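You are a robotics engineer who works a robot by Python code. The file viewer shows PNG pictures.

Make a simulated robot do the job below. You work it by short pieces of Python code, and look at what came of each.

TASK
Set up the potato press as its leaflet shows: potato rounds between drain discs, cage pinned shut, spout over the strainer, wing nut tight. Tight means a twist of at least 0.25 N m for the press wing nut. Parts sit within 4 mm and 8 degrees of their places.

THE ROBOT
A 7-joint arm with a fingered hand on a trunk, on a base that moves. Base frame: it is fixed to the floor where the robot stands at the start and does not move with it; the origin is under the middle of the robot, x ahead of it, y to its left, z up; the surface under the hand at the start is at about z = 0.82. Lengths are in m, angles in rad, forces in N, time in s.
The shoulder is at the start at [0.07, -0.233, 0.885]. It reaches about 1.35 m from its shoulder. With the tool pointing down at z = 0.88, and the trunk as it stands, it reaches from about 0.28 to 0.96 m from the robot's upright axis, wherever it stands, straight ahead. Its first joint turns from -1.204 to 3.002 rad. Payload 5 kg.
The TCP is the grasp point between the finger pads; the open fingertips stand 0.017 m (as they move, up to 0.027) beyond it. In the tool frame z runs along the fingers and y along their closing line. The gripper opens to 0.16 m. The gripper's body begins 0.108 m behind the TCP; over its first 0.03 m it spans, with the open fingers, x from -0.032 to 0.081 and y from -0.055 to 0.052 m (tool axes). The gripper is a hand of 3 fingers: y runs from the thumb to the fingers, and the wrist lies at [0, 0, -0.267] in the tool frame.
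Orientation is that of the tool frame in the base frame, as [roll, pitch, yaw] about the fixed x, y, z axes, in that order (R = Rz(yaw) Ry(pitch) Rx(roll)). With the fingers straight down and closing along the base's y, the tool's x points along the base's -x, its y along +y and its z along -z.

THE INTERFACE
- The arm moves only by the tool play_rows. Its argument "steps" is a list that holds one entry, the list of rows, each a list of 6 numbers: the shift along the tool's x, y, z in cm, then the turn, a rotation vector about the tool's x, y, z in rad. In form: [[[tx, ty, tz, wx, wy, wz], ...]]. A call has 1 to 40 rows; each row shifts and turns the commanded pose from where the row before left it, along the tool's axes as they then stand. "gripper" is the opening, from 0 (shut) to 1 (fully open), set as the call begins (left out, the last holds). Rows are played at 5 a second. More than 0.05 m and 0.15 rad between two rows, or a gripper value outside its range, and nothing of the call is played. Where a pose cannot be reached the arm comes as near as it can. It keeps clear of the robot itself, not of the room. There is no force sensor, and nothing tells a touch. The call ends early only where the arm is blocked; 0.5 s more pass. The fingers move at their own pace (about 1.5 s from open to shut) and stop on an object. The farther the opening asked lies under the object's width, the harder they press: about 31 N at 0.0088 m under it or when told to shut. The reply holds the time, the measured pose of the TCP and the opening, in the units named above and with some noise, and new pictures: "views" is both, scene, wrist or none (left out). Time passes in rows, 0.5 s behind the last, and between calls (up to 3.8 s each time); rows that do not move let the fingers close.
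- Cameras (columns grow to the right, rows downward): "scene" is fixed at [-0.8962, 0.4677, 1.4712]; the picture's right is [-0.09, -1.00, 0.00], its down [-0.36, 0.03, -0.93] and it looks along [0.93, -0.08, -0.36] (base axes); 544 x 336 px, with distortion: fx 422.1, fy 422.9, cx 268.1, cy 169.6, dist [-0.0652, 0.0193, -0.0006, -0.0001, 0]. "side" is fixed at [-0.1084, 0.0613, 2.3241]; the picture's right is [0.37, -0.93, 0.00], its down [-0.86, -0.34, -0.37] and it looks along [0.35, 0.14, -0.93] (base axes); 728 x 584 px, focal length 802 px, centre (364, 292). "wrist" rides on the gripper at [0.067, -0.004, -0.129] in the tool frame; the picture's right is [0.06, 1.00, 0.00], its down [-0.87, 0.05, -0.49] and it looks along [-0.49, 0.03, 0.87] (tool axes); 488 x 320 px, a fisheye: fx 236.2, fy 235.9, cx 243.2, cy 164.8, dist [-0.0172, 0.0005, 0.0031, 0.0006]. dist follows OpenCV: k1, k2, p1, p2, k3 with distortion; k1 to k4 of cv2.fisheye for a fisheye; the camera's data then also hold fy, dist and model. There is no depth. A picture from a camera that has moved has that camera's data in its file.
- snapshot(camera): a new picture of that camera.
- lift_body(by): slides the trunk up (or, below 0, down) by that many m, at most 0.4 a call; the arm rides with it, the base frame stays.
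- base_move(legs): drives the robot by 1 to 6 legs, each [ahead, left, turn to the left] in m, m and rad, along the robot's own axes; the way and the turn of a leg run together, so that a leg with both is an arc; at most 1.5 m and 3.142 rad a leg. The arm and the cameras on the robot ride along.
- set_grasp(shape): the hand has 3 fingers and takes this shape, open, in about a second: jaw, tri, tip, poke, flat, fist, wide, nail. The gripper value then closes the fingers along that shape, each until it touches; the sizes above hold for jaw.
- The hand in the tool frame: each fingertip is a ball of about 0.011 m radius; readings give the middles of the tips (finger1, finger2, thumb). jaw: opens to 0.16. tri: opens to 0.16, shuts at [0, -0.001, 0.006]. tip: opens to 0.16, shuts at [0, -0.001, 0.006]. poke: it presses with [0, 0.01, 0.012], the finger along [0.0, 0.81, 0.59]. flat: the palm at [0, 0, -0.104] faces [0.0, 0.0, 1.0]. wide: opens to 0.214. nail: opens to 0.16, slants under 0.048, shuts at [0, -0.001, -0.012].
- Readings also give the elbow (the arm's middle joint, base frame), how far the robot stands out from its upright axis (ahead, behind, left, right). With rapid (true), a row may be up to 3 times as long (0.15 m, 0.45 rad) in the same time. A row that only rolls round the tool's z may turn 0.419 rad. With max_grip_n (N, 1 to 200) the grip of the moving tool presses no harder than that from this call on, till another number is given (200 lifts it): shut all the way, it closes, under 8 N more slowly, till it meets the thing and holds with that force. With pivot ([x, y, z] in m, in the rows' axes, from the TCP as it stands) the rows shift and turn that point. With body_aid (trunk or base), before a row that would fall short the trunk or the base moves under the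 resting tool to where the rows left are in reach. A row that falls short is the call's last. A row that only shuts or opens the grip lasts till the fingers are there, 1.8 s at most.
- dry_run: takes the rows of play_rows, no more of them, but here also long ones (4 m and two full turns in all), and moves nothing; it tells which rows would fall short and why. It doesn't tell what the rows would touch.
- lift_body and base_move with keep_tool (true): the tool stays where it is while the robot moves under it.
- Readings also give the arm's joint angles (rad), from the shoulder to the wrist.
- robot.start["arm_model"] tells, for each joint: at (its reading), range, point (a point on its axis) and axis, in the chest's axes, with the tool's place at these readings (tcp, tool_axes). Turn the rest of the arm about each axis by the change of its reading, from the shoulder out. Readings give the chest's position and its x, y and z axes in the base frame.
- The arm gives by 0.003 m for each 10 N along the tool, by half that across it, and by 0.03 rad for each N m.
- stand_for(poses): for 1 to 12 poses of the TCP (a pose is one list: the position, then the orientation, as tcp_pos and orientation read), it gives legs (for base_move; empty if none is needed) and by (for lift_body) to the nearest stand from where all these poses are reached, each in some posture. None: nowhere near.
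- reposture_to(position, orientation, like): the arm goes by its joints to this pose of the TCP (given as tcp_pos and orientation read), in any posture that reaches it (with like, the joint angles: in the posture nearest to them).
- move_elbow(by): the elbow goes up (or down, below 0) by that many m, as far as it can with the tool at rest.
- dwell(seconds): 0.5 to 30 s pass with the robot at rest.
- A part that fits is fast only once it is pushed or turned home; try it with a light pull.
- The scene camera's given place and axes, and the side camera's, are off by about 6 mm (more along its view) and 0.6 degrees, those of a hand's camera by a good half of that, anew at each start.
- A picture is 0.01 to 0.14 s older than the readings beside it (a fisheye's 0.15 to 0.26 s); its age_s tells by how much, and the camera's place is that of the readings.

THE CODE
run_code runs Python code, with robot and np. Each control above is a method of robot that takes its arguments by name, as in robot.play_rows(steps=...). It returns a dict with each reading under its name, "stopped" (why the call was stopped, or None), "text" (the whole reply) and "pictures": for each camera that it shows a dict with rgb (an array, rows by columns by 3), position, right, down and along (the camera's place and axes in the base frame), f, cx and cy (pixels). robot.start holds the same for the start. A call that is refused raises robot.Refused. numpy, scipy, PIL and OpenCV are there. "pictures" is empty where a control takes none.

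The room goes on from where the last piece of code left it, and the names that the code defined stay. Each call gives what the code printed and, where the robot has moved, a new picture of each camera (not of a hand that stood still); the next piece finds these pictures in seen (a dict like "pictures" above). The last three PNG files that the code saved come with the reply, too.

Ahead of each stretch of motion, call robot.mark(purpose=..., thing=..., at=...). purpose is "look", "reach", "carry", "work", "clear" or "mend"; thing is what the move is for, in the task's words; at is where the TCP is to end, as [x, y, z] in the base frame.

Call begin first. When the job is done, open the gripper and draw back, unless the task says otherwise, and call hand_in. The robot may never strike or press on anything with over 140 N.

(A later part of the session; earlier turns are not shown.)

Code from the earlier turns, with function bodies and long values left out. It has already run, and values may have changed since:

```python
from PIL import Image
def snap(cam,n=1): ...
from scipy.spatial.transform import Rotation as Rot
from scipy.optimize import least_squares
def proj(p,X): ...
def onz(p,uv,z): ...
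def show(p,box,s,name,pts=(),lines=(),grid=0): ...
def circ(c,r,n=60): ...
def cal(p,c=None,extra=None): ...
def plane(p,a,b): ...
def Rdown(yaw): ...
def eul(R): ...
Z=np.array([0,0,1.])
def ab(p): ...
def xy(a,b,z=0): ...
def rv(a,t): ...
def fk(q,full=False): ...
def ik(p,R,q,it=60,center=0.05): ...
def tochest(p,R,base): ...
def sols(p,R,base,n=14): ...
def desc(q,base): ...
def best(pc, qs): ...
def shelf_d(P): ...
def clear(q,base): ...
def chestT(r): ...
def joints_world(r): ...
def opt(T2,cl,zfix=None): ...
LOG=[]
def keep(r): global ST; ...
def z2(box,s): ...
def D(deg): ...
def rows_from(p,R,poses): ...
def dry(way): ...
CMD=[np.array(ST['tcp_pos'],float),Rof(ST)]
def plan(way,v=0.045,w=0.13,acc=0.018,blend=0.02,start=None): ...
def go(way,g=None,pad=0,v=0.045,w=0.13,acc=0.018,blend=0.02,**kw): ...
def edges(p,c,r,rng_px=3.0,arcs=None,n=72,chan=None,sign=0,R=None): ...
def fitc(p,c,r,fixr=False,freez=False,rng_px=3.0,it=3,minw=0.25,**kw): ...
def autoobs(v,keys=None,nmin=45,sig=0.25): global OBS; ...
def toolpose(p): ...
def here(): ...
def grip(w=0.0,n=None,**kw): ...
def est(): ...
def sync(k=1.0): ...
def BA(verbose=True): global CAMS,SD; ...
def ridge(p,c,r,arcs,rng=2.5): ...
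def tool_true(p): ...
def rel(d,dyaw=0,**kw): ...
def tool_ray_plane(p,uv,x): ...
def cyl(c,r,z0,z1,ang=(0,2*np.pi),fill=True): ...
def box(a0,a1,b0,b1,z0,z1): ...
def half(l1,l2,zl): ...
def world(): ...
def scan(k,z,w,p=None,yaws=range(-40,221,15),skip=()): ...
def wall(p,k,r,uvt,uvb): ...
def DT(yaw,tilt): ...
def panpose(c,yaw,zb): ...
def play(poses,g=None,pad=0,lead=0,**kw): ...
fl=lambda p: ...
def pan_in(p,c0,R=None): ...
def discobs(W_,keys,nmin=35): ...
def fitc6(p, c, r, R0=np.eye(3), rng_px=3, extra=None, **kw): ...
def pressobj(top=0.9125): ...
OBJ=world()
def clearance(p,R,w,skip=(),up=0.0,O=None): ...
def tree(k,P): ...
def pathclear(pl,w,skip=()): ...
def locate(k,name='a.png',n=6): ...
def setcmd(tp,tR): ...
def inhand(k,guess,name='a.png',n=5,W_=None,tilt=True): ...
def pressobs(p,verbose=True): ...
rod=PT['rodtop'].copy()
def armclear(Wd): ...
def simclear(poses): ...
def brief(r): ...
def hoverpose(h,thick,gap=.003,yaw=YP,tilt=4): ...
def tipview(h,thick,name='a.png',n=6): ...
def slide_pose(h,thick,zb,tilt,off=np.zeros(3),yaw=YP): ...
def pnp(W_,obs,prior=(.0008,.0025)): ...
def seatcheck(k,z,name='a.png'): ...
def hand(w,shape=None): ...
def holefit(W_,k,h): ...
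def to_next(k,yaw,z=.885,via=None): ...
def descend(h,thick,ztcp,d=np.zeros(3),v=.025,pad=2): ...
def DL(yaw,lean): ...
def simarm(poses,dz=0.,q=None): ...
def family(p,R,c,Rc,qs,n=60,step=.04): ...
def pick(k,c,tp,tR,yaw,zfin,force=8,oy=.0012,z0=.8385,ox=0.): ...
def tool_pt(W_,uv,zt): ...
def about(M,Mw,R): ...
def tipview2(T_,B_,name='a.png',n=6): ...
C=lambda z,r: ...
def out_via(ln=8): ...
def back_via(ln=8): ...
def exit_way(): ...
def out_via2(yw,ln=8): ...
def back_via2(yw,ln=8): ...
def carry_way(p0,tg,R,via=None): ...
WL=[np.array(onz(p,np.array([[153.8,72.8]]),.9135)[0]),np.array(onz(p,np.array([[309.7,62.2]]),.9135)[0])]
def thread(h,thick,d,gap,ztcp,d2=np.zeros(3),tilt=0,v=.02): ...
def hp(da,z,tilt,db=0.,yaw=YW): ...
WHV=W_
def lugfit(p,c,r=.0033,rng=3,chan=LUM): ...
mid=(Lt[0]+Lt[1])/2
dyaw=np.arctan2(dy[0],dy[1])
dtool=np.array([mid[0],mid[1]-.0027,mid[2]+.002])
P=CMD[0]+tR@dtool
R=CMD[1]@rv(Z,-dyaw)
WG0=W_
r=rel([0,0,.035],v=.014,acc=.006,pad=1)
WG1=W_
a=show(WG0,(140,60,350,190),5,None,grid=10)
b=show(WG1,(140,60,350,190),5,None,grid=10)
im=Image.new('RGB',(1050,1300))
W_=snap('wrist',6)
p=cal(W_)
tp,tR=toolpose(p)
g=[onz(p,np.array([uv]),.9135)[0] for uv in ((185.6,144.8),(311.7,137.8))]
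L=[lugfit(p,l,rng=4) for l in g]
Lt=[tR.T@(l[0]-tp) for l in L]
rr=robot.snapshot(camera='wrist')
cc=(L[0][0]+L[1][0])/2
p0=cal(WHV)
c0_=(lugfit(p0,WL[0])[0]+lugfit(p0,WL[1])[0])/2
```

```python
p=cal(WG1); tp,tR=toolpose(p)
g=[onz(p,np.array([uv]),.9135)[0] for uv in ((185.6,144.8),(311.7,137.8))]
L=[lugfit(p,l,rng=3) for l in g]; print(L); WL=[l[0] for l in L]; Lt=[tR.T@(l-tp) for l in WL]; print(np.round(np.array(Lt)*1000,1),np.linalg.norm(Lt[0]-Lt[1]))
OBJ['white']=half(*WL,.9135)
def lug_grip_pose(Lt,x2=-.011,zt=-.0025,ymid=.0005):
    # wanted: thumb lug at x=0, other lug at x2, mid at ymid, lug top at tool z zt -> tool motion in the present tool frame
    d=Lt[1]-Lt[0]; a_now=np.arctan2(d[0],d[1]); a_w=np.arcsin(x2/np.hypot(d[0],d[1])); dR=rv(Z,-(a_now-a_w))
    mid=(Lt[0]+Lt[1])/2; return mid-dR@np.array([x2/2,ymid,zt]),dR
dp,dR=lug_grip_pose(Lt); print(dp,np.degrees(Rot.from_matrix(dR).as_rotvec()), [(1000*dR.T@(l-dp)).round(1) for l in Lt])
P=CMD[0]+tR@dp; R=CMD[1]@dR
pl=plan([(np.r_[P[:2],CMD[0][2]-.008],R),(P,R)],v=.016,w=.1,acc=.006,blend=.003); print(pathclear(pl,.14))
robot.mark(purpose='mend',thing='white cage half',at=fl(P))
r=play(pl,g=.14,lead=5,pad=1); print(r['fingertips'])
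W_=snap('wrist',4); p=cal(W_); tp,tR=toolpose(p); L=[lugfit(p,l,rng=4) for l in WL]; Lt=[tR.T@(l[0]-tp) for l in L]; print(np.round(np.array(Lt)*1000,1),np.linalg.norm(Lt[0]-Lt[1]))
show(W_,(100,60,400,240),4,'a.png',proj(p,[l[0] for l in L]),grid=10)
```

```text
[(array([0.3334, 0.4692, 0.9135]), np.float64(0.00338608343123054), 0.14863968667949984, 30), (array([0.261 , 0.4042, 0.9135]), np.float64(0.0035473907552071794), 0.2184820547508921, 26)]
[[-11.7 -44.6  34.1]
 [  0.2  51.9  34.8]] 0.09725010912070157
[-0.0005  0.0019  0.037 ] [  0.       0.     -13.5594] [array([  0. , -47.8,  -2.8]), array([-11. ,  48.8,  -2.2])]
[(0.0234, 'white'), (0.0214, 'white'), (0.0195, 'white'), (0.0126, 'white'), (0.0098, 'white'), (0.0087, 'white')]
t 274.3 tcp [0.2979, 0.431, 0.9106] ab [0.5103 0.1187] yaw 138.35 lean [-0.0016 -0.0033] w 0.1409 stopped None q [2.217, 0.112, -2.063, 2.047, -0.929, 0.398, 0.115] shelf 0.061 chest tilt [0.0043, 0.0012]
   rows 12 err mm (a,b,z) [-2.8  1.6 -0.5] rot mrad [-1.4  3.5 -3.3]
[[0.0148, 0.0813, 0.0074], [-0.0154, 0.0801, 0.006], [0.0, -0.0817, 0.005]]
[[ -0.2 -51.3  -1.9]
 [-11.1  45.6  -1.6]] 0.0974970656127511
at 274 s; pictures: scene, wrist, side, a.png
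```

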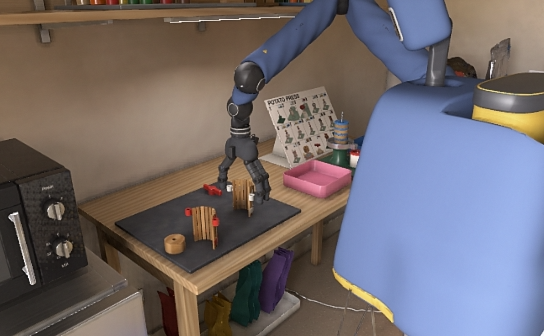

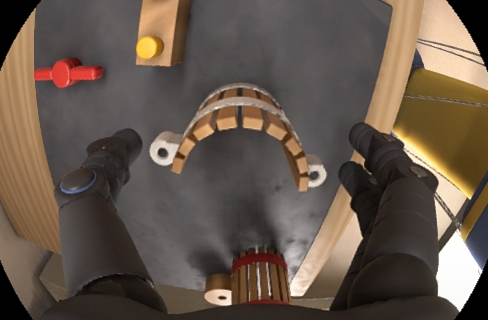

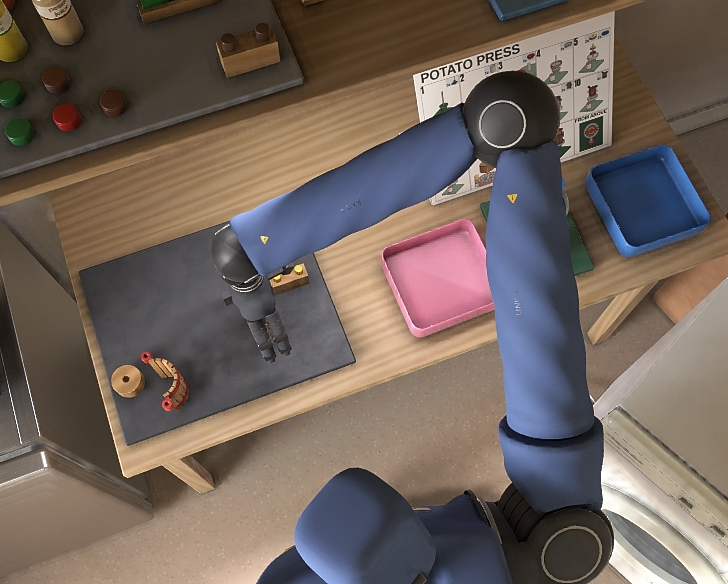

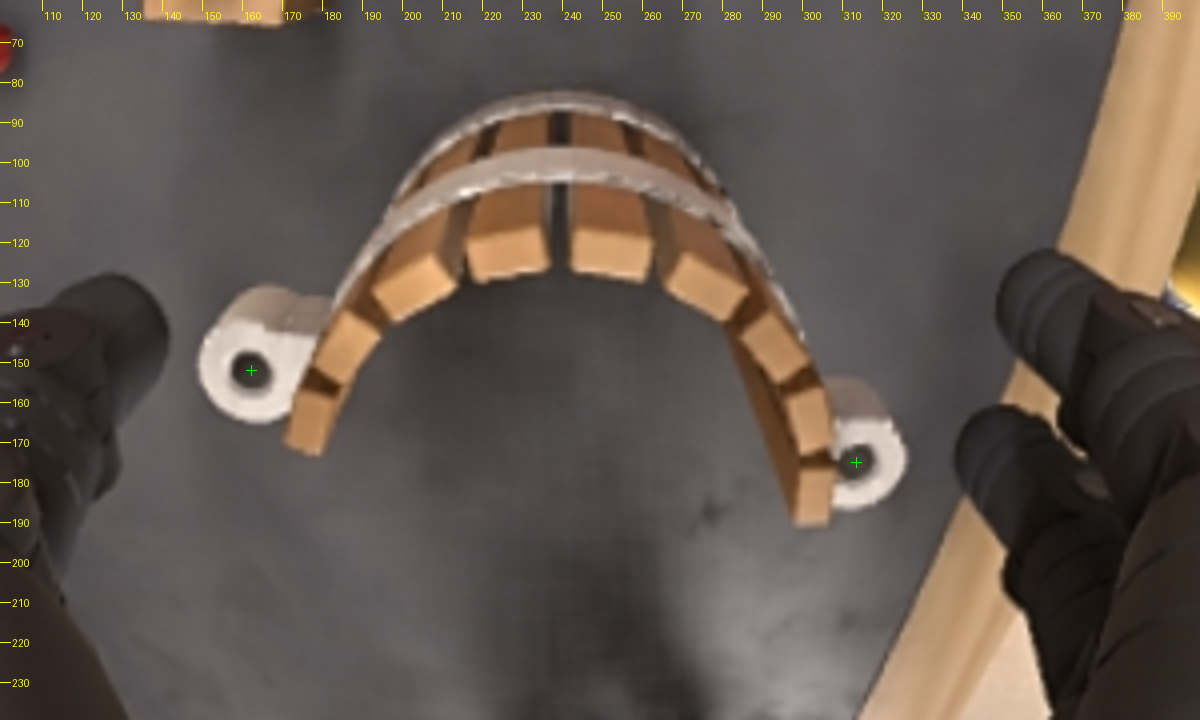

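```python
r=play([(CMD[0]+CMD[1]@np.array([0,-.003,0]),CMD[1])])
r=play([],g=0,pad=8,max_grip_n=20); print(r['fingertips'])
W_=snap('wrist',6); p=cal(W_); tp,tR=toolpose(p)
L=[lugfit(p,l,rng=4) for l in WL]; print(L); Lt=[tR.T@(l[0]-tp) for l in L]; print(np.round(np.array(Lt)*1000,1),np.linalg.norm(Lt[0]-Lt[1]))
show(W_,(100,60,400,240),4,'a.png',proj(p,[l[0] for l in L]),grid=10); WG0=W_
```

```text
t 274.9 tcp [0.302, 0.4339, 0.9096] ab [0.5153 0.1181] yaw 138.35 lean [-0.0016 -0.0033] w 0.1409 stopped None q [2.217, 0.113, -2.065, 2.04, -0.929, 0.4, 0.108] shelf 0.059 chest tilt [0.0044, 0.0013]
   rows 1 err mm (a,b,z) [-0.8  0.7 -1.5] rot mrad [-1.4  3.5 -3.3]
t 278.2 tcp [0.3019, 0.4338, 0.9097] ab [0.5151 0.1181] yaw 138.35 lean [-0.0016 -0.0033] w 0.0946 stopped None q [2.217, 0.113, -2.065, 2.04, -0.93, 0.4, 0.108] shelf 0.059 chest tilt [0.0044, 0.0012]
   rows 8 err mm (a,b,z) [-0.9  0.7 -1.4] rot mrad [-1.4  3.5 -3.3]
[[0.0154, 0.0389, 0.0056], [-0.0154, 0.0671, 0.0059], [-0.0002, -0.0725, 0.0048]]
[(array([0.337 , 0.4704, 0.9135]), np.float64(0.0033261596754409544), 0.09748953638976732, 30), (array([0.2619, 0.4077, 0.9135]), np.float64(0.003363945702646922), 0.1388100026896217, 25)]
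[[  0.3 -50.6  -2.2]
 [-14.   46.1  -1.9]] 0.09779903950562345
at 278 s; pictures: scene, wrist, side, a.png
```

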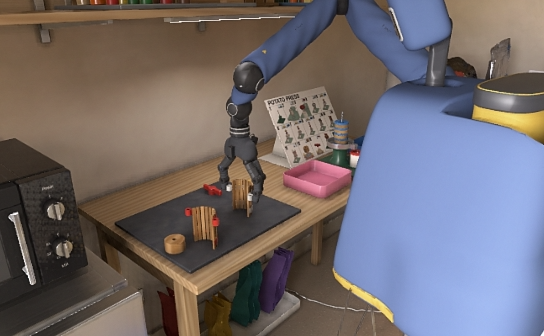

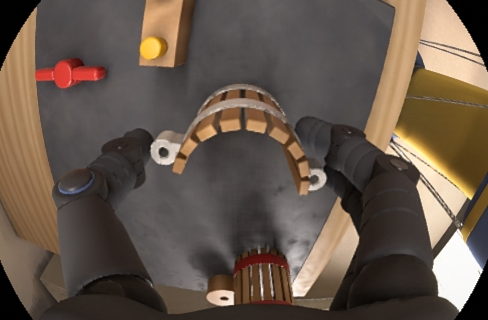

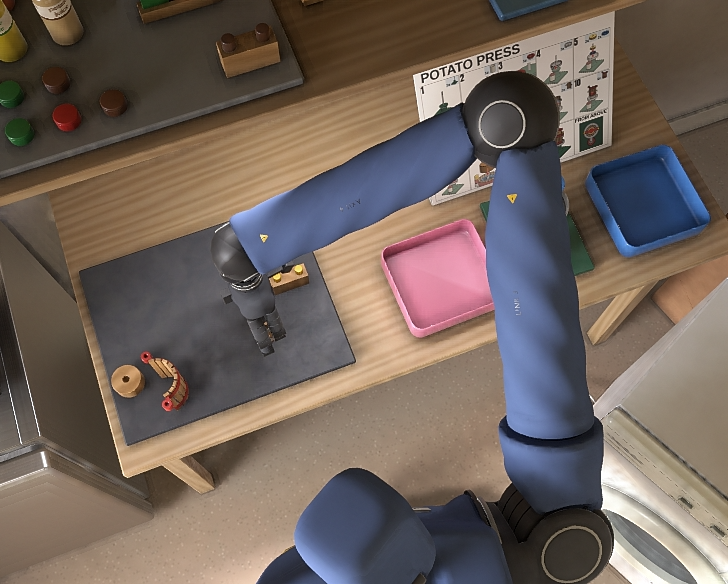

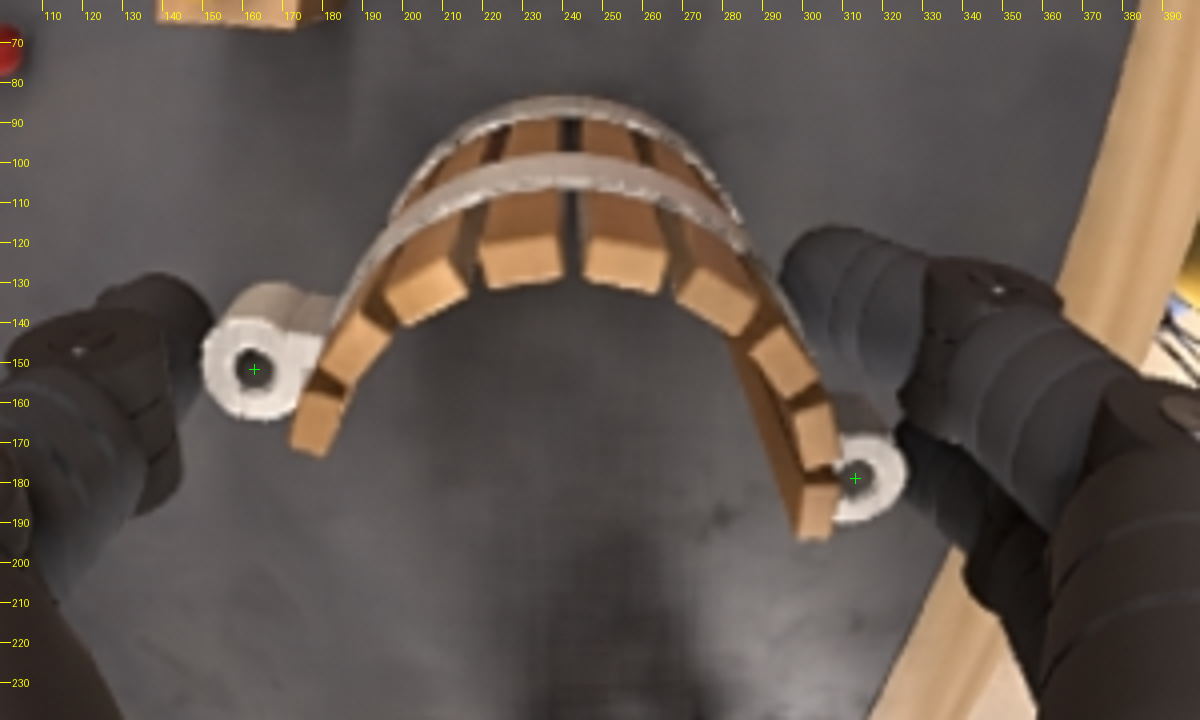

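```python
W_=snap('wrist',6); p=cal(W_); tp,tR=toolpose(p)
L=[lugfit(p,l[0],rng=4) for l in L]; print(L); Lt=[tR.T@(l[0]-tp) for l in L]; print(np.round(np.array(Lt)*1000,1),np.linalg.norm(Lt[0]-Lt[1]))
show(W_,(100,60,400,240),4,'a.png',proj(p,[l[0] for l in L]),grid=10); WG0=W_
print(robot.snapshot(camera='wrist')['text'][:1500])
```

```text
[(array([0.337 , 0.4704, 0.9135]), np.float64(0.0033370795186805683), 0.12992344734981393, 30), (array([0.2619, 0.4077, 0.9135]), np.float64(0.0033712921999926653), 0.12266779998155816, 25)]
[[  0.3 -50.6  -2.2]
 [-14.   46.1  -1.9]] 0.09780458620916356
taken
at 278 s; pictures: a.png
```

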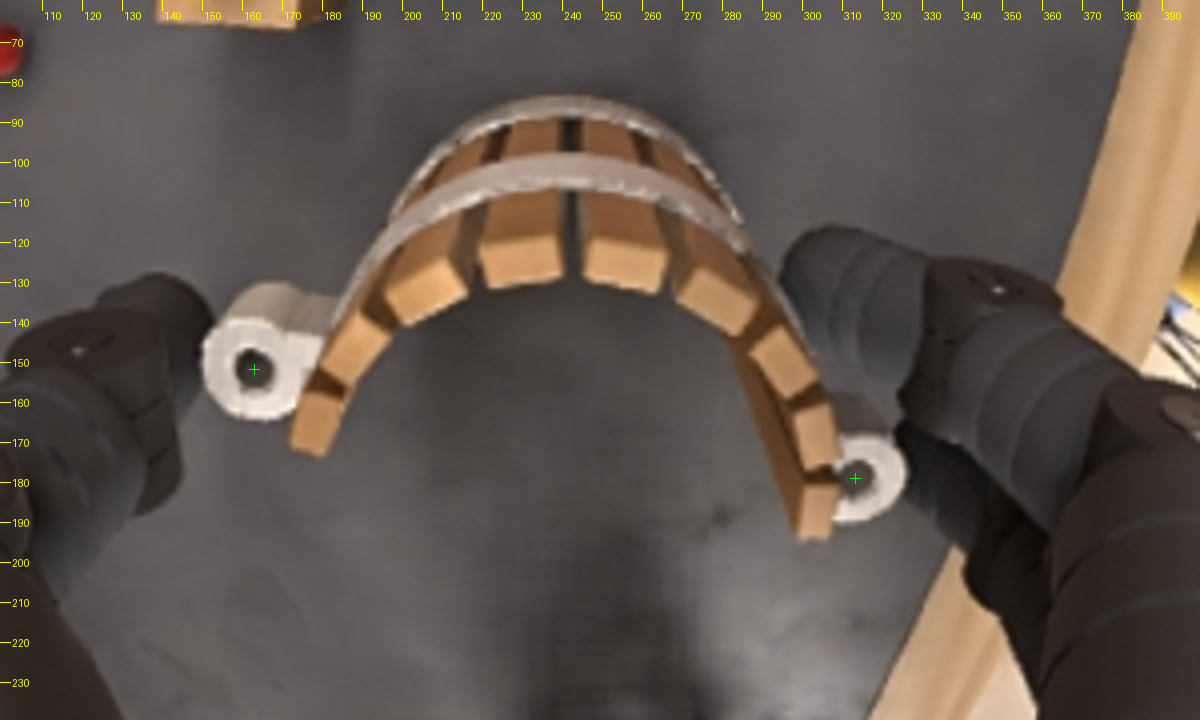

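```python
robot.mark(purpose='carry',thing='white cage half',at=fl(np.r_[rod[:2],.992]))
Lt0=Lt
r=rel([0,0,.018],v=.008,acc=.004,pad=1); print(r['fingertips'])
W_=snap('wrist',6); WG1=W_
a=show(WG0,(140,70,350,200),5,None,grid=10); b=show(WG1,(140,70,350,200),5,None,grid=10)
im=Image.new('RGB',(1050,1300)); im.paste(a,(0,0)); im.paste(b,(0,650)); im.save('a.png')
def lugs_in_hand(W_,Lt):
    p=cal(W_); tp,tR=toolpose(p); out=[]
    for l in Lt:
        c,rr,md,n=lugfit(p,tp+tR@l,rng=3); out.append(tR.T@(c-tp)); print('  lug',(1000*out[-1]).round(1),round(rr*1000,2),round(md,2),n)
    print('  dist',np.linalg.norm(out[0]-out[1]).round(4)); return out
Lt=lugs_in_hand(W_,Lt0)
```

```text
t 279.7 tcp [0.303, 0.434, 0.9288] ab [0.5161 0.1175] yaw 138.35 lean [-0.0016 -0.0033] w 0.0205 stopped None q [2.236, 0.122, -2.049, 2.037, -0.941, 0.428, 0.105] shelf 0.059 chest tilt [0.0044, 0.0012]
   rows 5 err mm (a,b,z) [ 0.   0.1 -0.3] rot mrad [-1.4  3.5 -3.3]
[[0.0151, 0.0079, 0.0062], [-0.0151, 0.0266, 0.0063], [-0.0001, -0.0249, 0.0052]]
  lug [ -0.9 -50.6  -2.2] 2.63 0.4 13
  lug [-14.   45.6  -1.9] 3.67 0.23 10
  dist 0.0972
at 280 s; pictures: scene, wrist, side, a.png
```

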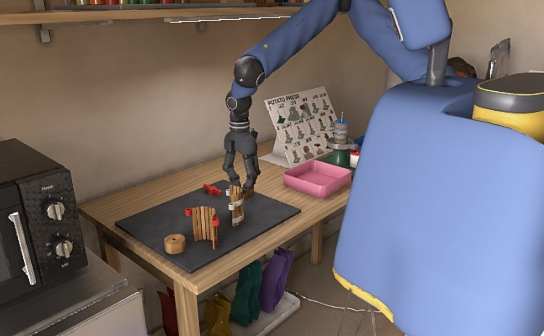

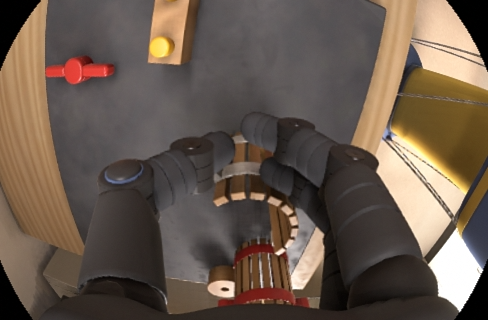

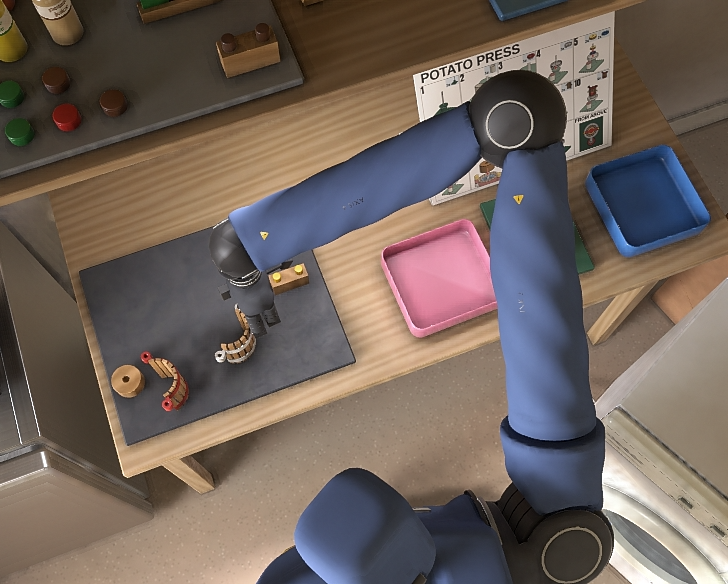

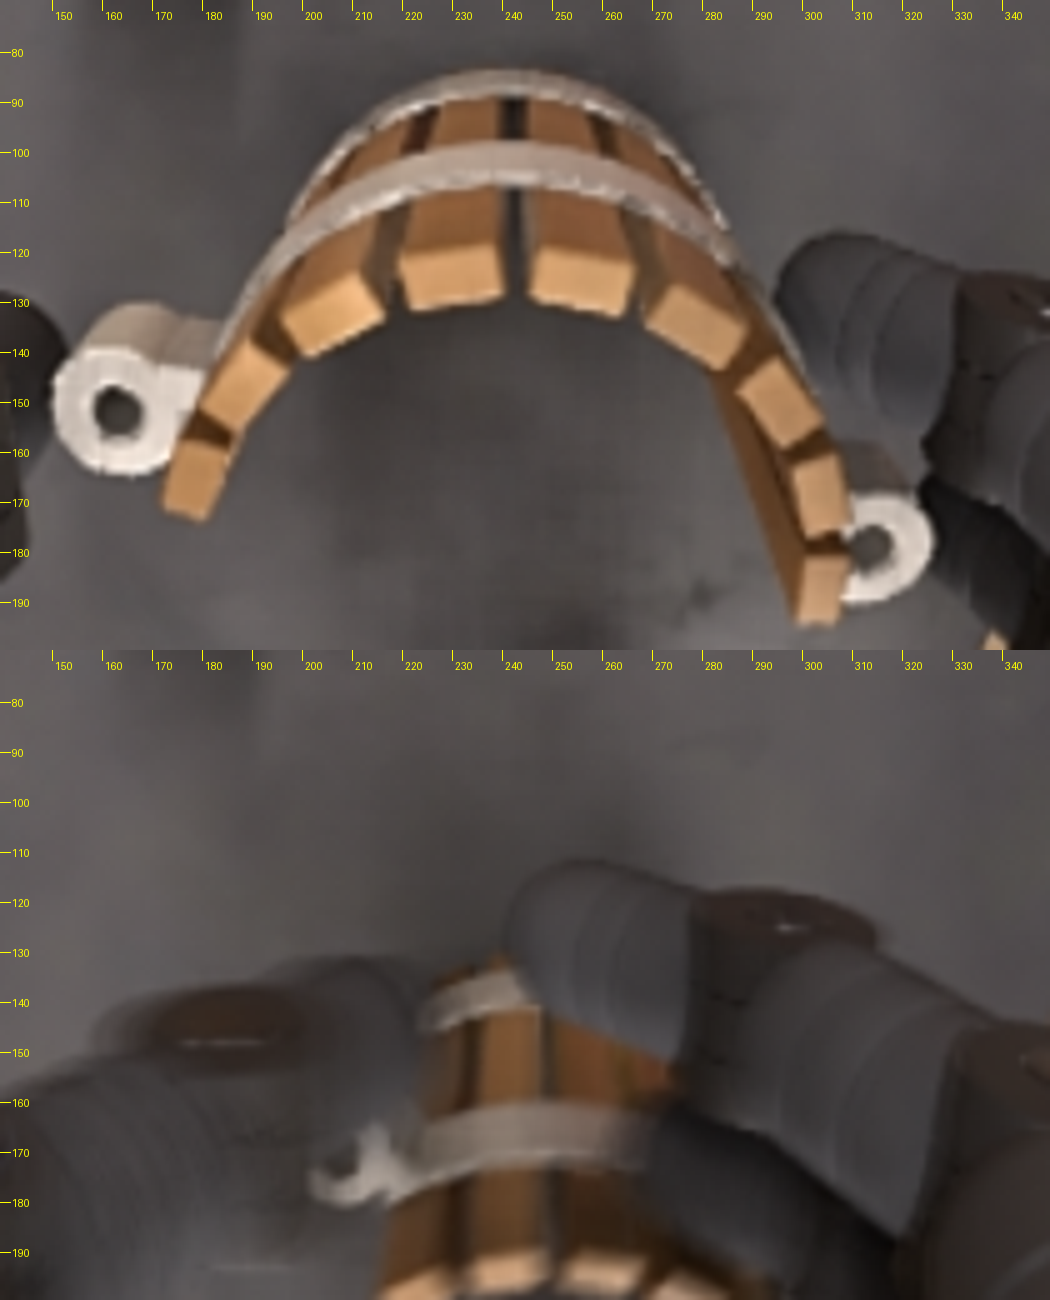

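```python
W_=snap('wrist',6); show(W_,(120,80,400,320),4,'a.png',grid=10)
C_=snap('side',6); show(C_,(100,230,340,430),5,'b.png',grid=10)
S_=snap('scene',8); show(S_,(160,160,290,270),8,'c.png',grid=10)
```

```text
at 280 s; pictures: a.png, b.png, c.png
```

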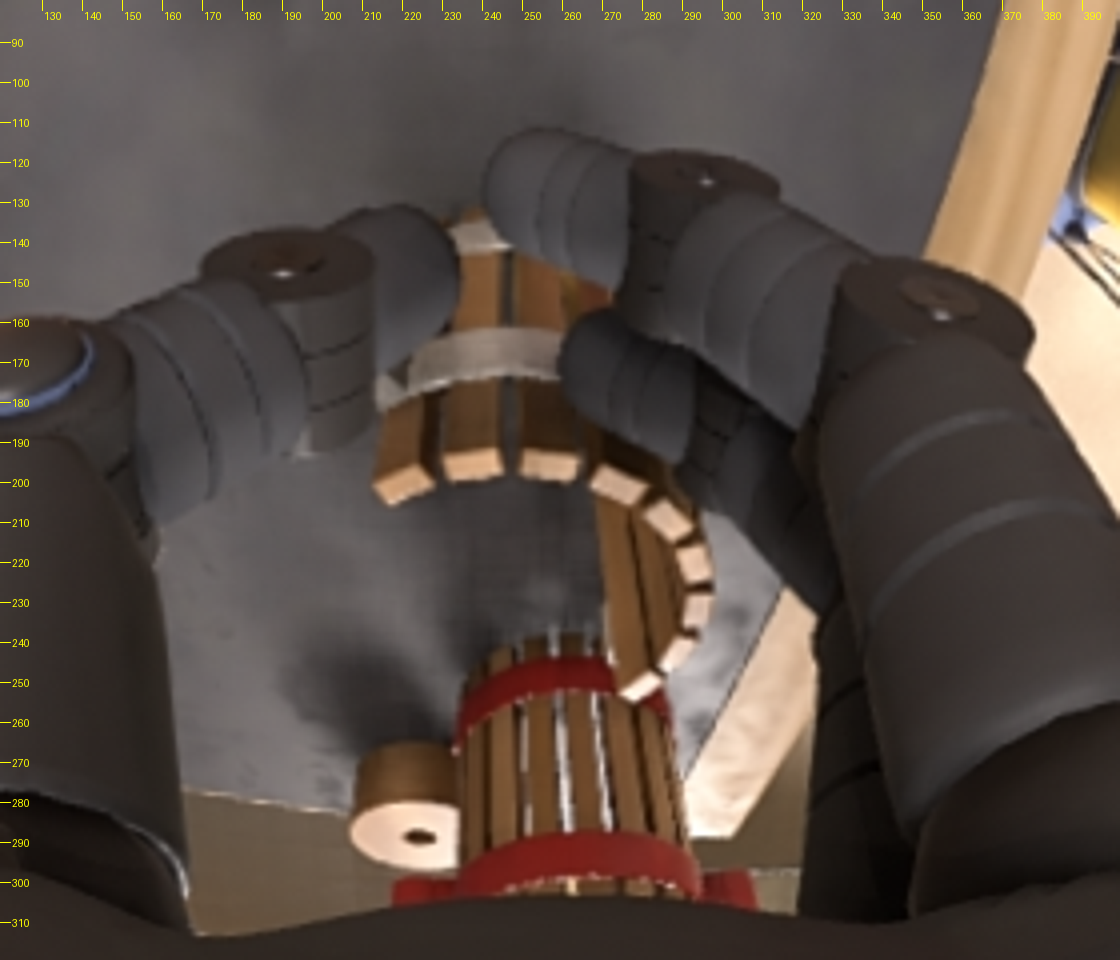

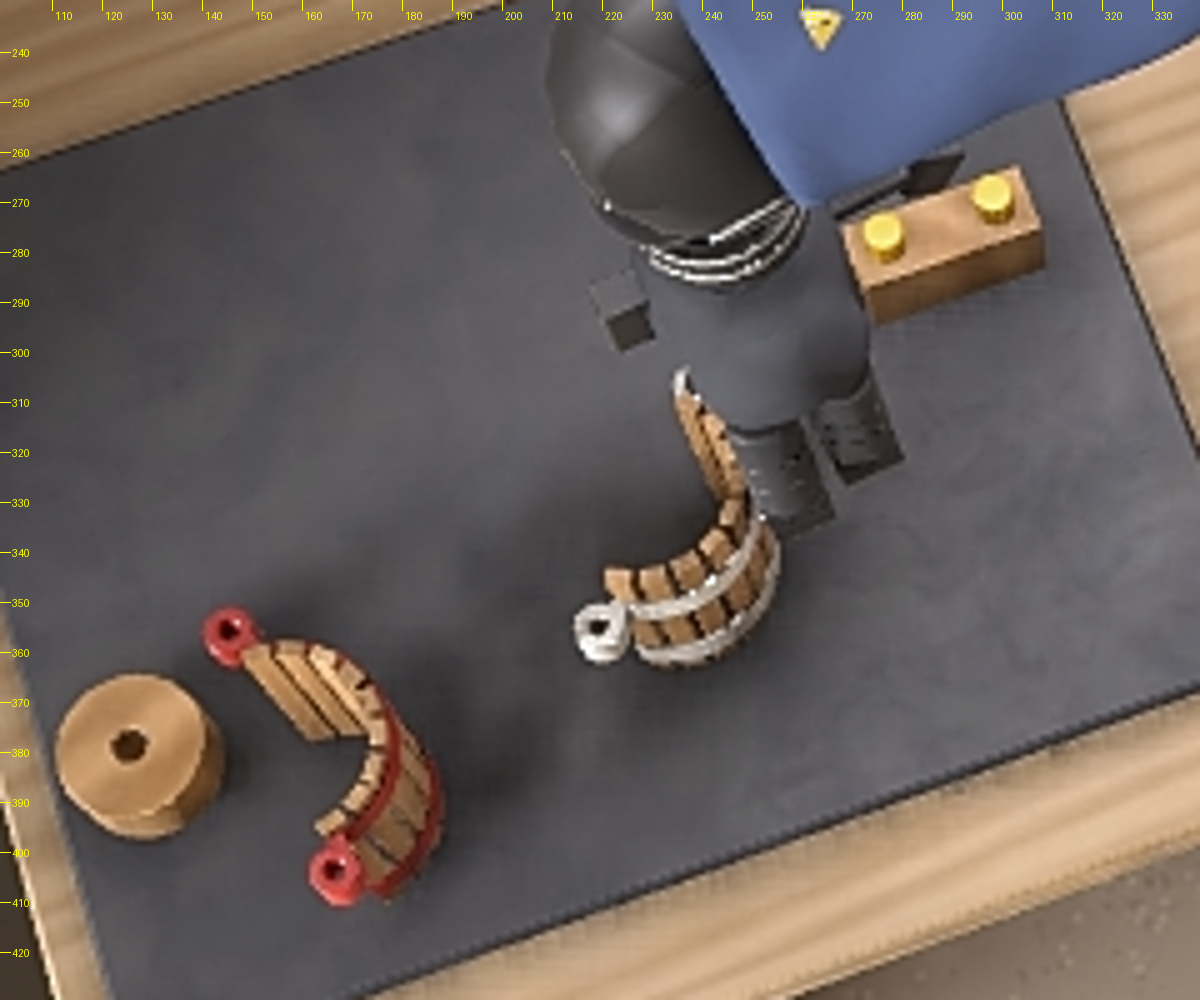

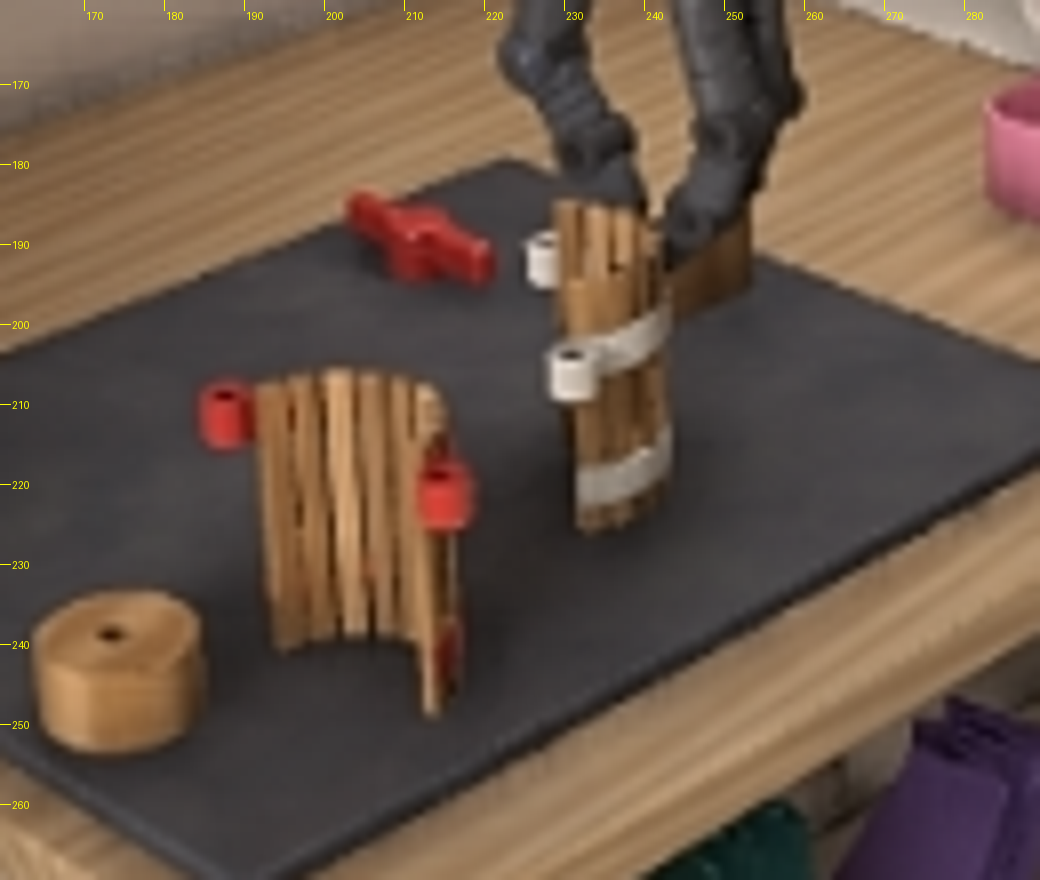

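```python
pc_,ps,pw=cal(C_),cal(S_),cal(W_)
l2=onz(pc_,np.array([[219.3,354.8]]),.9135)[0]; l2s=onz(ps,np.array([[231.0,203.8]]),.9135)[0]; l1s=onz(ps,np.array([[228.0,189.3]]),.9135)[0]
print('side',l2,'scene',l2s,l1s)
tops=np.array([(220,200.5),(237.7,195.6),(256.7,195.4),(273.8,200.5),(286.3,209.2),(292.3,220.6),(293.5,232.3),(289,243.3),(279.5,250.9)])
X=onz(pw,tops,.93); s=least_squares(lambda x:np.hypot(X[:,0]-x[0],X[:,1]-x[1])-x[2],[X[:,0].mean(),X[:,1].mean(),.035]); print(s.x,np.round(s.fun*1000,1))
cc=np.r_[s.x[:2],.9135]; ang=np.unwrap(np.arctan2(X[:,1]-cc[1],X[:,0]-cc[0])); print(np.degrees(ang).round(1))
am=ang.mean(); print('convex dir',np.degrees(am))
yw_w=(np.degrees(am)+180)%360; ydir=D(yw_w)[:,1]; WL=[cc-.0489*ydir,cc+.0489*ydir]; print(yw_w,WL,[ab(l) for l in WL])
OBJ['white']=half(*WL,.9135)
print(clearance(np.r_[cc[:2],.911],D(yw_w),.135,up=.05))
```

```text
side [0.2027 0.466  0.9135] scene [0.1988 0.466  0.9135] [0.3005 0.4741 0.9135]
[0.2497 0.4734 0.0367] [ 0.  -0.1  0.1  0.   0.  -0.5  0.1  0.8 -0.5]
[  -8.5  -28.7  -48.6  -68.6  -88.4 -108.6 -129.1 -149.3 -167.3]
convex dir -88.56476849806538
91.43523150193462 [array([0.2985, 0.4746, 0.9135]), array([0.2008, 0.4721, 0.9135])] [array([0.5401, 0.1506]), array([0.4661, 0.2145])]
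(0.007, 'white')
at 280 s; pictures: none, as the robot has not moved
```

```python
WL=[np.array([.2998,.4743,.9135]),np.array([.2012,.4685,.9135])]; WC=(WL[0]+WL[1])/2; d=WL[1]-WL[0]; yw_w=np.degrees(np.arctan2(-d[0],d[1]))%360; OBJ['white']=half(*WL,.9135)
P=np.r_[WC[:2],.95]
way=[(CMD[0]+[0,0,.034]+.006*CMD[1][:,0],CMD[1]),(P+[0,0,.014],D(yw_w+4)),(P,D(yw_w))]
pl=plan(way,v=.03,acc=.012,blend=.005); print(yw_w,pathclear(pl,.13),simclear(pl)[0])
robot.mark(purpose='mend',thing='white cage half',at=fl(np.r_[WC[:2],.911]))
r=play(pl,g=.135,pad=2)
W_=snap('wrist',6); p=cal(W_); tp,tR=toolpose(p); WHV2=W_
L=[lugfit(p,l,rng=5) for l in WL]; print(L); Lt=[tR.T@(l[0]-tp) for l in L]; print(np.round(np.array(Lt)*1000,1),np.linalg.norm(Lt[0]-Lt[1]))
show(W_,(100,40,400,220),4,'a.png',proj(p,[l[0] for l in L]),grid=10)
```

```text
93.36646066342979 [(0.0316, 'white'), (0.0346, 'white'), (0.0311, 'white'), (0.0248, 'white'), (0.022, 'white'), (0.0225, 'white'), (0.0255, 'white'), (0.0292, 'white'), (0.0241, 'white')] [0.06  0.06  0.06  0.06  0.06  0.06  0.06  0.059 0.057]
t 282.8 tcp [0.2499, 0.4715, 0.9497] ab [0.502 0.181] yaw 93.2 lean [-0.0076 -0.0004] w 0.1342 stopped None q [2.192, 0.058, -1.922, 1.979, -1.033, 0.45, 0.935] shelf 0.057 chest tilt [0.0041, 0.0014]
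   rows 11 err mm (a,b,z) [-0.4  0.5 -0.3] rot mrad [ 4.8  5.9 -3. ]
[(array([0.3004, 0.476 , 0.9135]), np.float64(0.0033524436078882255), 0.11304843022678628, 28), (array([0.2026, 0.4659, 0.9135]), np.float64(0.003451435294827333), 0.1578868168032608, 32)]
[[ -1.7 -50.   36.3]
 [  2.8  48.3  36.9]] 0.0983275468514669
at 283 s; pictures: scene, wrist, side, a.png
```

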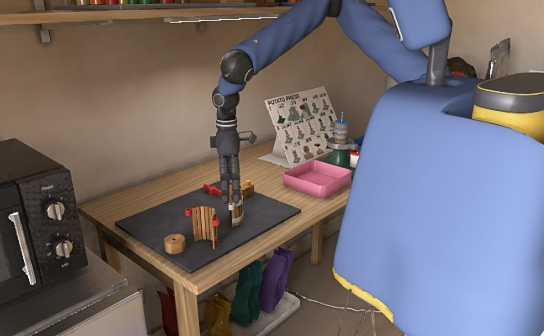

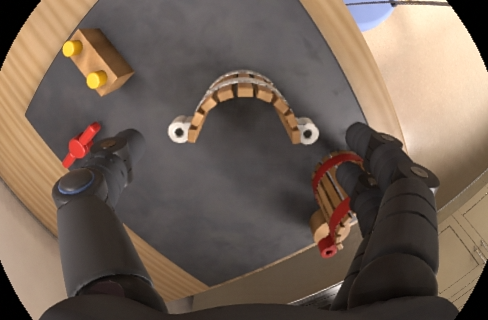

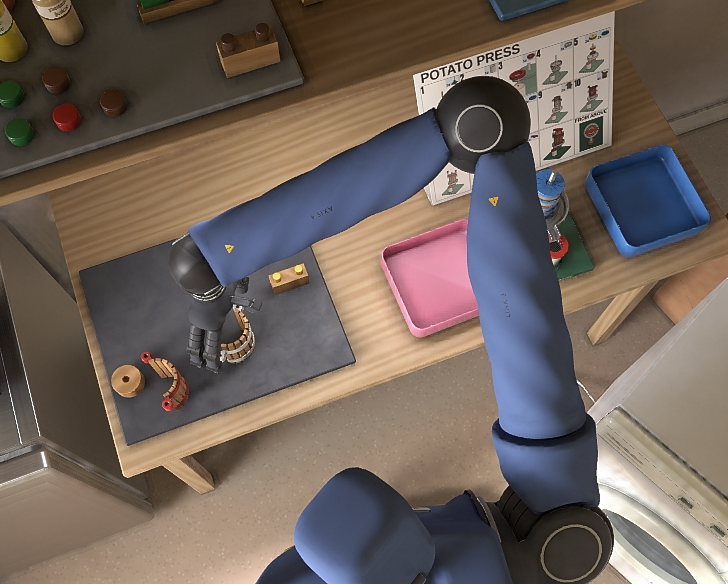

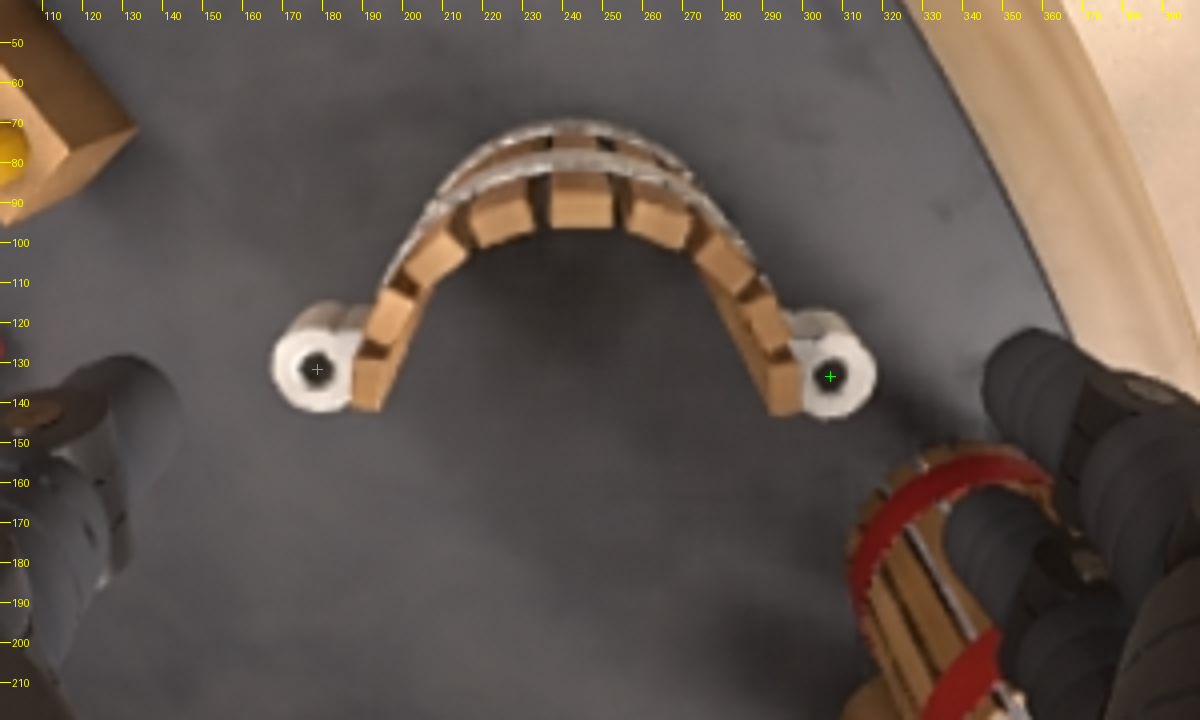

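```python
prev=None
for e in LOG:
    ft=e.get('fingertips'); 
    if ft is None: continue
    key=tuple(np.round(np.array(ft)[:,1],3))
    if key!=prev and e['clock']<110: print(e['clock'],e.get('shape'),e['width'],np.round(np.array(ft)*1000,1).tolist(),e['tcp_pos'][2])
    prev=key
print(LOG[-1].keys()); print(ST['text'])
```

```text
2.2 jaw 0.1598 [[14.6, 90.1, 6.4], [-14.8, 89.5, 5.6], [0.7, -91.8, 5.0]] 1.1103
10.1 jaw 0.0699 [[14.1, 44.4, 6.2], [-14.6, 44.4, 5.6], [-0.7, -47.2, 4.6]] 0.9345
13.3 jaw 0.0396 [[15.5, 28.7, 5.6], [-15.2, 31.9, 6.1], [-0.1, -31.4, 5.4]] 0.8809
17.5 jaw 0.0386 [[14.5, 28.4, 6.2], [-13.9, 30.3, 6.2], [0.2, -29.8, 5.4]] 0.9383
20.9 jaw 0.0652 [[14.9, 43.5, 6.1], [-15.0, 43.2, 6.2], [0.3, -44.5, 5.7]] 0.8851
28.3 jaw 0.0462 [[14.7, 34.1, 6.6], [-14.9, 34.4, 6.1], [-0.5, -34.7, 5.1]] 0.8537
32.5 jaw 0.0447 [[15.0, 33.2, 6.0], [-16.1, 33.0, 6.2], [0.0, -33.8, 4.7]] 0.9328
35.5 jaw 0.0645 [[15.4, 42.9, 5.4], [-14.9, 42.8, 7.3], [-0.5, -45.0, 5.1]] 0.9016
40.2 jaw 0.1205 [[14.9, 70.5, 7.4], [-14.6, 72.4, 6.3], [0.0, -73.1, 4.2]] 0.9038
41.3 jaw 0.1204 [[15.3, 70.7, 5.9], [-14.6, 72.4, 6.3], [0.0, -73.1, 4.2]] 0.8546
43.8 jaw 0.0987 [[14.3, 57.7, 6.6], [-14.6, 60.9, 5.8], [-0.1, -65.0, 5.6]] 0.8547
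45.8 jaw 0.098 [[15.0, 56.9, 5.9], [-14.6, 60.9, 5.8], [0.9, -66.0, 4.8]] 0.9674
50.5 jaw 0.0976 [[15.0, 56.9, 5.9], [-15.1, 60.2, 5.6], [-0.1, -65.1, 5.1]] 1.0766
54.4 jaw 0.0973 [[15.0, 56.9, 5.9], [-15.2, 58.9, 6.2], [-0.1, -65.1, 5.1]] 1.0541
56.7 jaw 0.0838 [[15.6, 58.4, 6.1], [-14.4, 36.6, 4.7], [0.2, -57.4, 4.8]] 0.9429
60.4 jaw 0.1229 [[14.2, 71.9, 6.3], [-15.4, 72.3, 5.5], [-0.5, -73.0, 5.1]] 0.9384
64.2 jaw 0.1224 [[14.2, 71.9, 6.3], [-14.8, 71.1, 6.3], [-0.5, -73.0, 5.1]] 0.9009
66.1 jaw 0.0524 [[15.2, 32.6, 4.2], [-15.2, 33.5, 4.8], [-0.4, -37.0, 3.4]] 0.8489
66.6 jaw 0.0517 [[15.4, 31.7, 5.1], [-14.9, 31.3, 6.1], [-0.5, -38.5, 3.9]] 0.8494
68.5 jaw 0.0632 [[14.8, 42.3, 5.8], [-15.0, 41.9, 5.8], [-0.6, -42.4, 5.0]] 0.849
69.7 jaw 0.0631 [[15.4, 43.1, 5.8], [-15.5, 42.5, 6.1], [0.3, -41.2, 4.5]] 0.8498
70.3 jaw 0.0631 [[15.4, 43.1, 5.8], [-15.5, 42.5, 6.1], [-0.1, -42.9, 4.9]] 0.8501
71.0 jaw 0.0539 [[15.4, 36.1, 5.0], [-14.8, 34.7, 5.4], [-0.1, -39.0, 4.6]] 0.8492
73.1 jaw 0.0106 [[15.0, 11.1, 7.5], [-15.1, 15.4, 5.4], [-0.4, -19.4, 5.2]] 0.8807
74.2 jaw 0.0647 [[14.8, 43.3, 6.5], [-15.2, 42.7, 6.9], [0.2, -45.0, 4.4]] 0.9061
75.1 nail 0.1598 [[15.0, 89.7, 7.1], [-15.1, 89.3, 7.2], [-0.2, -89.4, 6.1]] 0.9061
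77.8 nail 0.0661 [[15.2, 40.0, -0.6], [-15.0, 41.0, -0.1], [0.1, -43.7, 1.7]] 0.906
79.6 nail 0.0583 [[14.9, 39.6, -4.2], [-14.7, 39.2, -4.3], [0.2, -40.7, -4.9]] 0.8555
82.2 nail 0.0462 [[14.9, 31.7, -10.8], [-14.8, 33.2, -11.3], [0.4, -36.6, -10.8]] 0.8367
83.9 nail 0.0456 [[14.9, 31.7, -10.8], [-14.8, 33.2, -11.3], [-0.1, -35.9, -12.5]] 0.8708
98.2 nail 0.0618 [[14.8, 42.2, -0.9], [-15.8, 42.6, -0.6], [-0.1, -43.3, -2.6]] 0.9483
102.5 nail 0.0574 [[14.9, 39.0, -4.0], [-14.9, 38.9, -3.0], [-0.3, -41.0, -6.0]] 0.8839
104.2 nail 0.0572 [[14.9, 39.0, -4.0], [-14.9, 38.9, -3.0], [0.7, -40.0, -5.8]] 0.84
105.7 nail 0.0461 [[14.5, 32.2, -12.1], [-15.3, 32.5, -11.9], [-0.9, -36.2, -11.4]] 0.8367
107.3 nail 0.0461 [[14.5, 32.2, -12.1], [-14.7, 30.9, -12.9], [-0.9, -36.2, -11.4]] 0.8652
dict_keys(['stopped', 'clock', 'tcp_pos', 'orientation', 'width', 'shape', 'fingertips', 'joint angles', 'elbow', "joints allow a turn about the tool's z of", 'trunk travel left (down, up)', 'robot x, y, heading', 'stands out', 'chest position', 'chest axes'])
clock: 282.8
tcp_pos: [0.2499, 0.4715, 0.9497]
orientation: [3.134, 0.0, -1.515]
width: 0.1342
shape: jaw
fingertips: [[0.0151, 0.0778, 0.0062], [-0.0145, 0.0782, 0.0058], [-0.0003, -0.0797, 0.005]]
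joint angles: [2.192, 0.058, -1.922, 1.979, -1.033, 0.45, 0.935]
elbow: [0.4604, 0.1289, 1.4796]
joints allow a turn about the tool's z of: [2.094, -4.189]
trunk travel left (down, up): [-0.555, 0.385]
robot x, y, heading: [-0.1085, 0.0002, 0.627]
stands out: [0.656, 0.28, 0.28, 0.324]
chest position: [-0.1038, 0.0034, 1.1639]
chest axes: [[0.8094, 0.5873, -0.0042], [-0.5873, 0.8094, 0.0013], [0.0041, 0.0014, 1.0]]
at 283 s; pictures: none, as the robot has not moved
```

```python
WL=[l[0] for l in L]; OBJ['white']=half(*WL,.9135)
dp,dR=lug_grip_pose(Lt,x2=0,zt=-.005,ymid=.0045); print(dp,np.degrees(Rot.from_matrix(dR).as_rotvec()))
P=CMD[0]+tR@dp; R=CMD[1]@dR
pl=plan([(np.r_[P[:2],CMD[0][2]-.012],R),(P,R)],v=.016,w=.1,acc=.006,blend=.003); print(pathclear(pl,.124))
r=play(pl,g=.124,pad=2,max_grip_n=25); print(r['fingertips'])
W_=snap('wrist',4); p=cal(W_); tp,tR=toolpose(p); L=[lugfit(p,l,rng=4) for l in WL]; Lt=[tR.T@(l[0]-tp) for l in L]; print(np.round(np.array(Lt)*1000,1),np.linalg.norm(Lt[0]-Lt[1]))
show(W_,(100,60,400,240),4,'a.png',proj(p,[l[0] for l in L]),grid=10)
S_=snap('scene',8); show(S_,(200,160,270,240),10,'c.png',grid=10)
```

```text
[ 0.0003 -0.0053  0.0416] [ 0.      0.     -2.6278]
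[(0.0185, 'white'), (0.01, 'white'), (0.0026, 'white'), (0.0021, 'white'), (0.0021, 'white')]
t 284.4 tcp [0.2551, 0.4704, 0.9093] ab [0.5051 0.1767] yaw 95.66 lean [-0.0055 -0.0015] w 0.1227 stopped None q [2.142, 0.049, -1.957, 1.986, -1.018, 0.386, 0.89] shelf 0.048 chest tilt [0.0042, 0.0015]
   rows 7 err mm (a,b,z) [-1.  -0.4  0.9] rot mrad [ 2.5  5.1 -5.8]
[[0.0151, 0.0716, 0.0067], [-0.0145, 0.0718, 0.0069], [-0.0001, -0.0735, 0.0042]]
[[ -1.3 -45.4  -4.3]
 [ -0.1  52.5  -3.8]] 0.09794515436232006
at 284 s; pictures: scene, wrist, side, a.png, c.png
```

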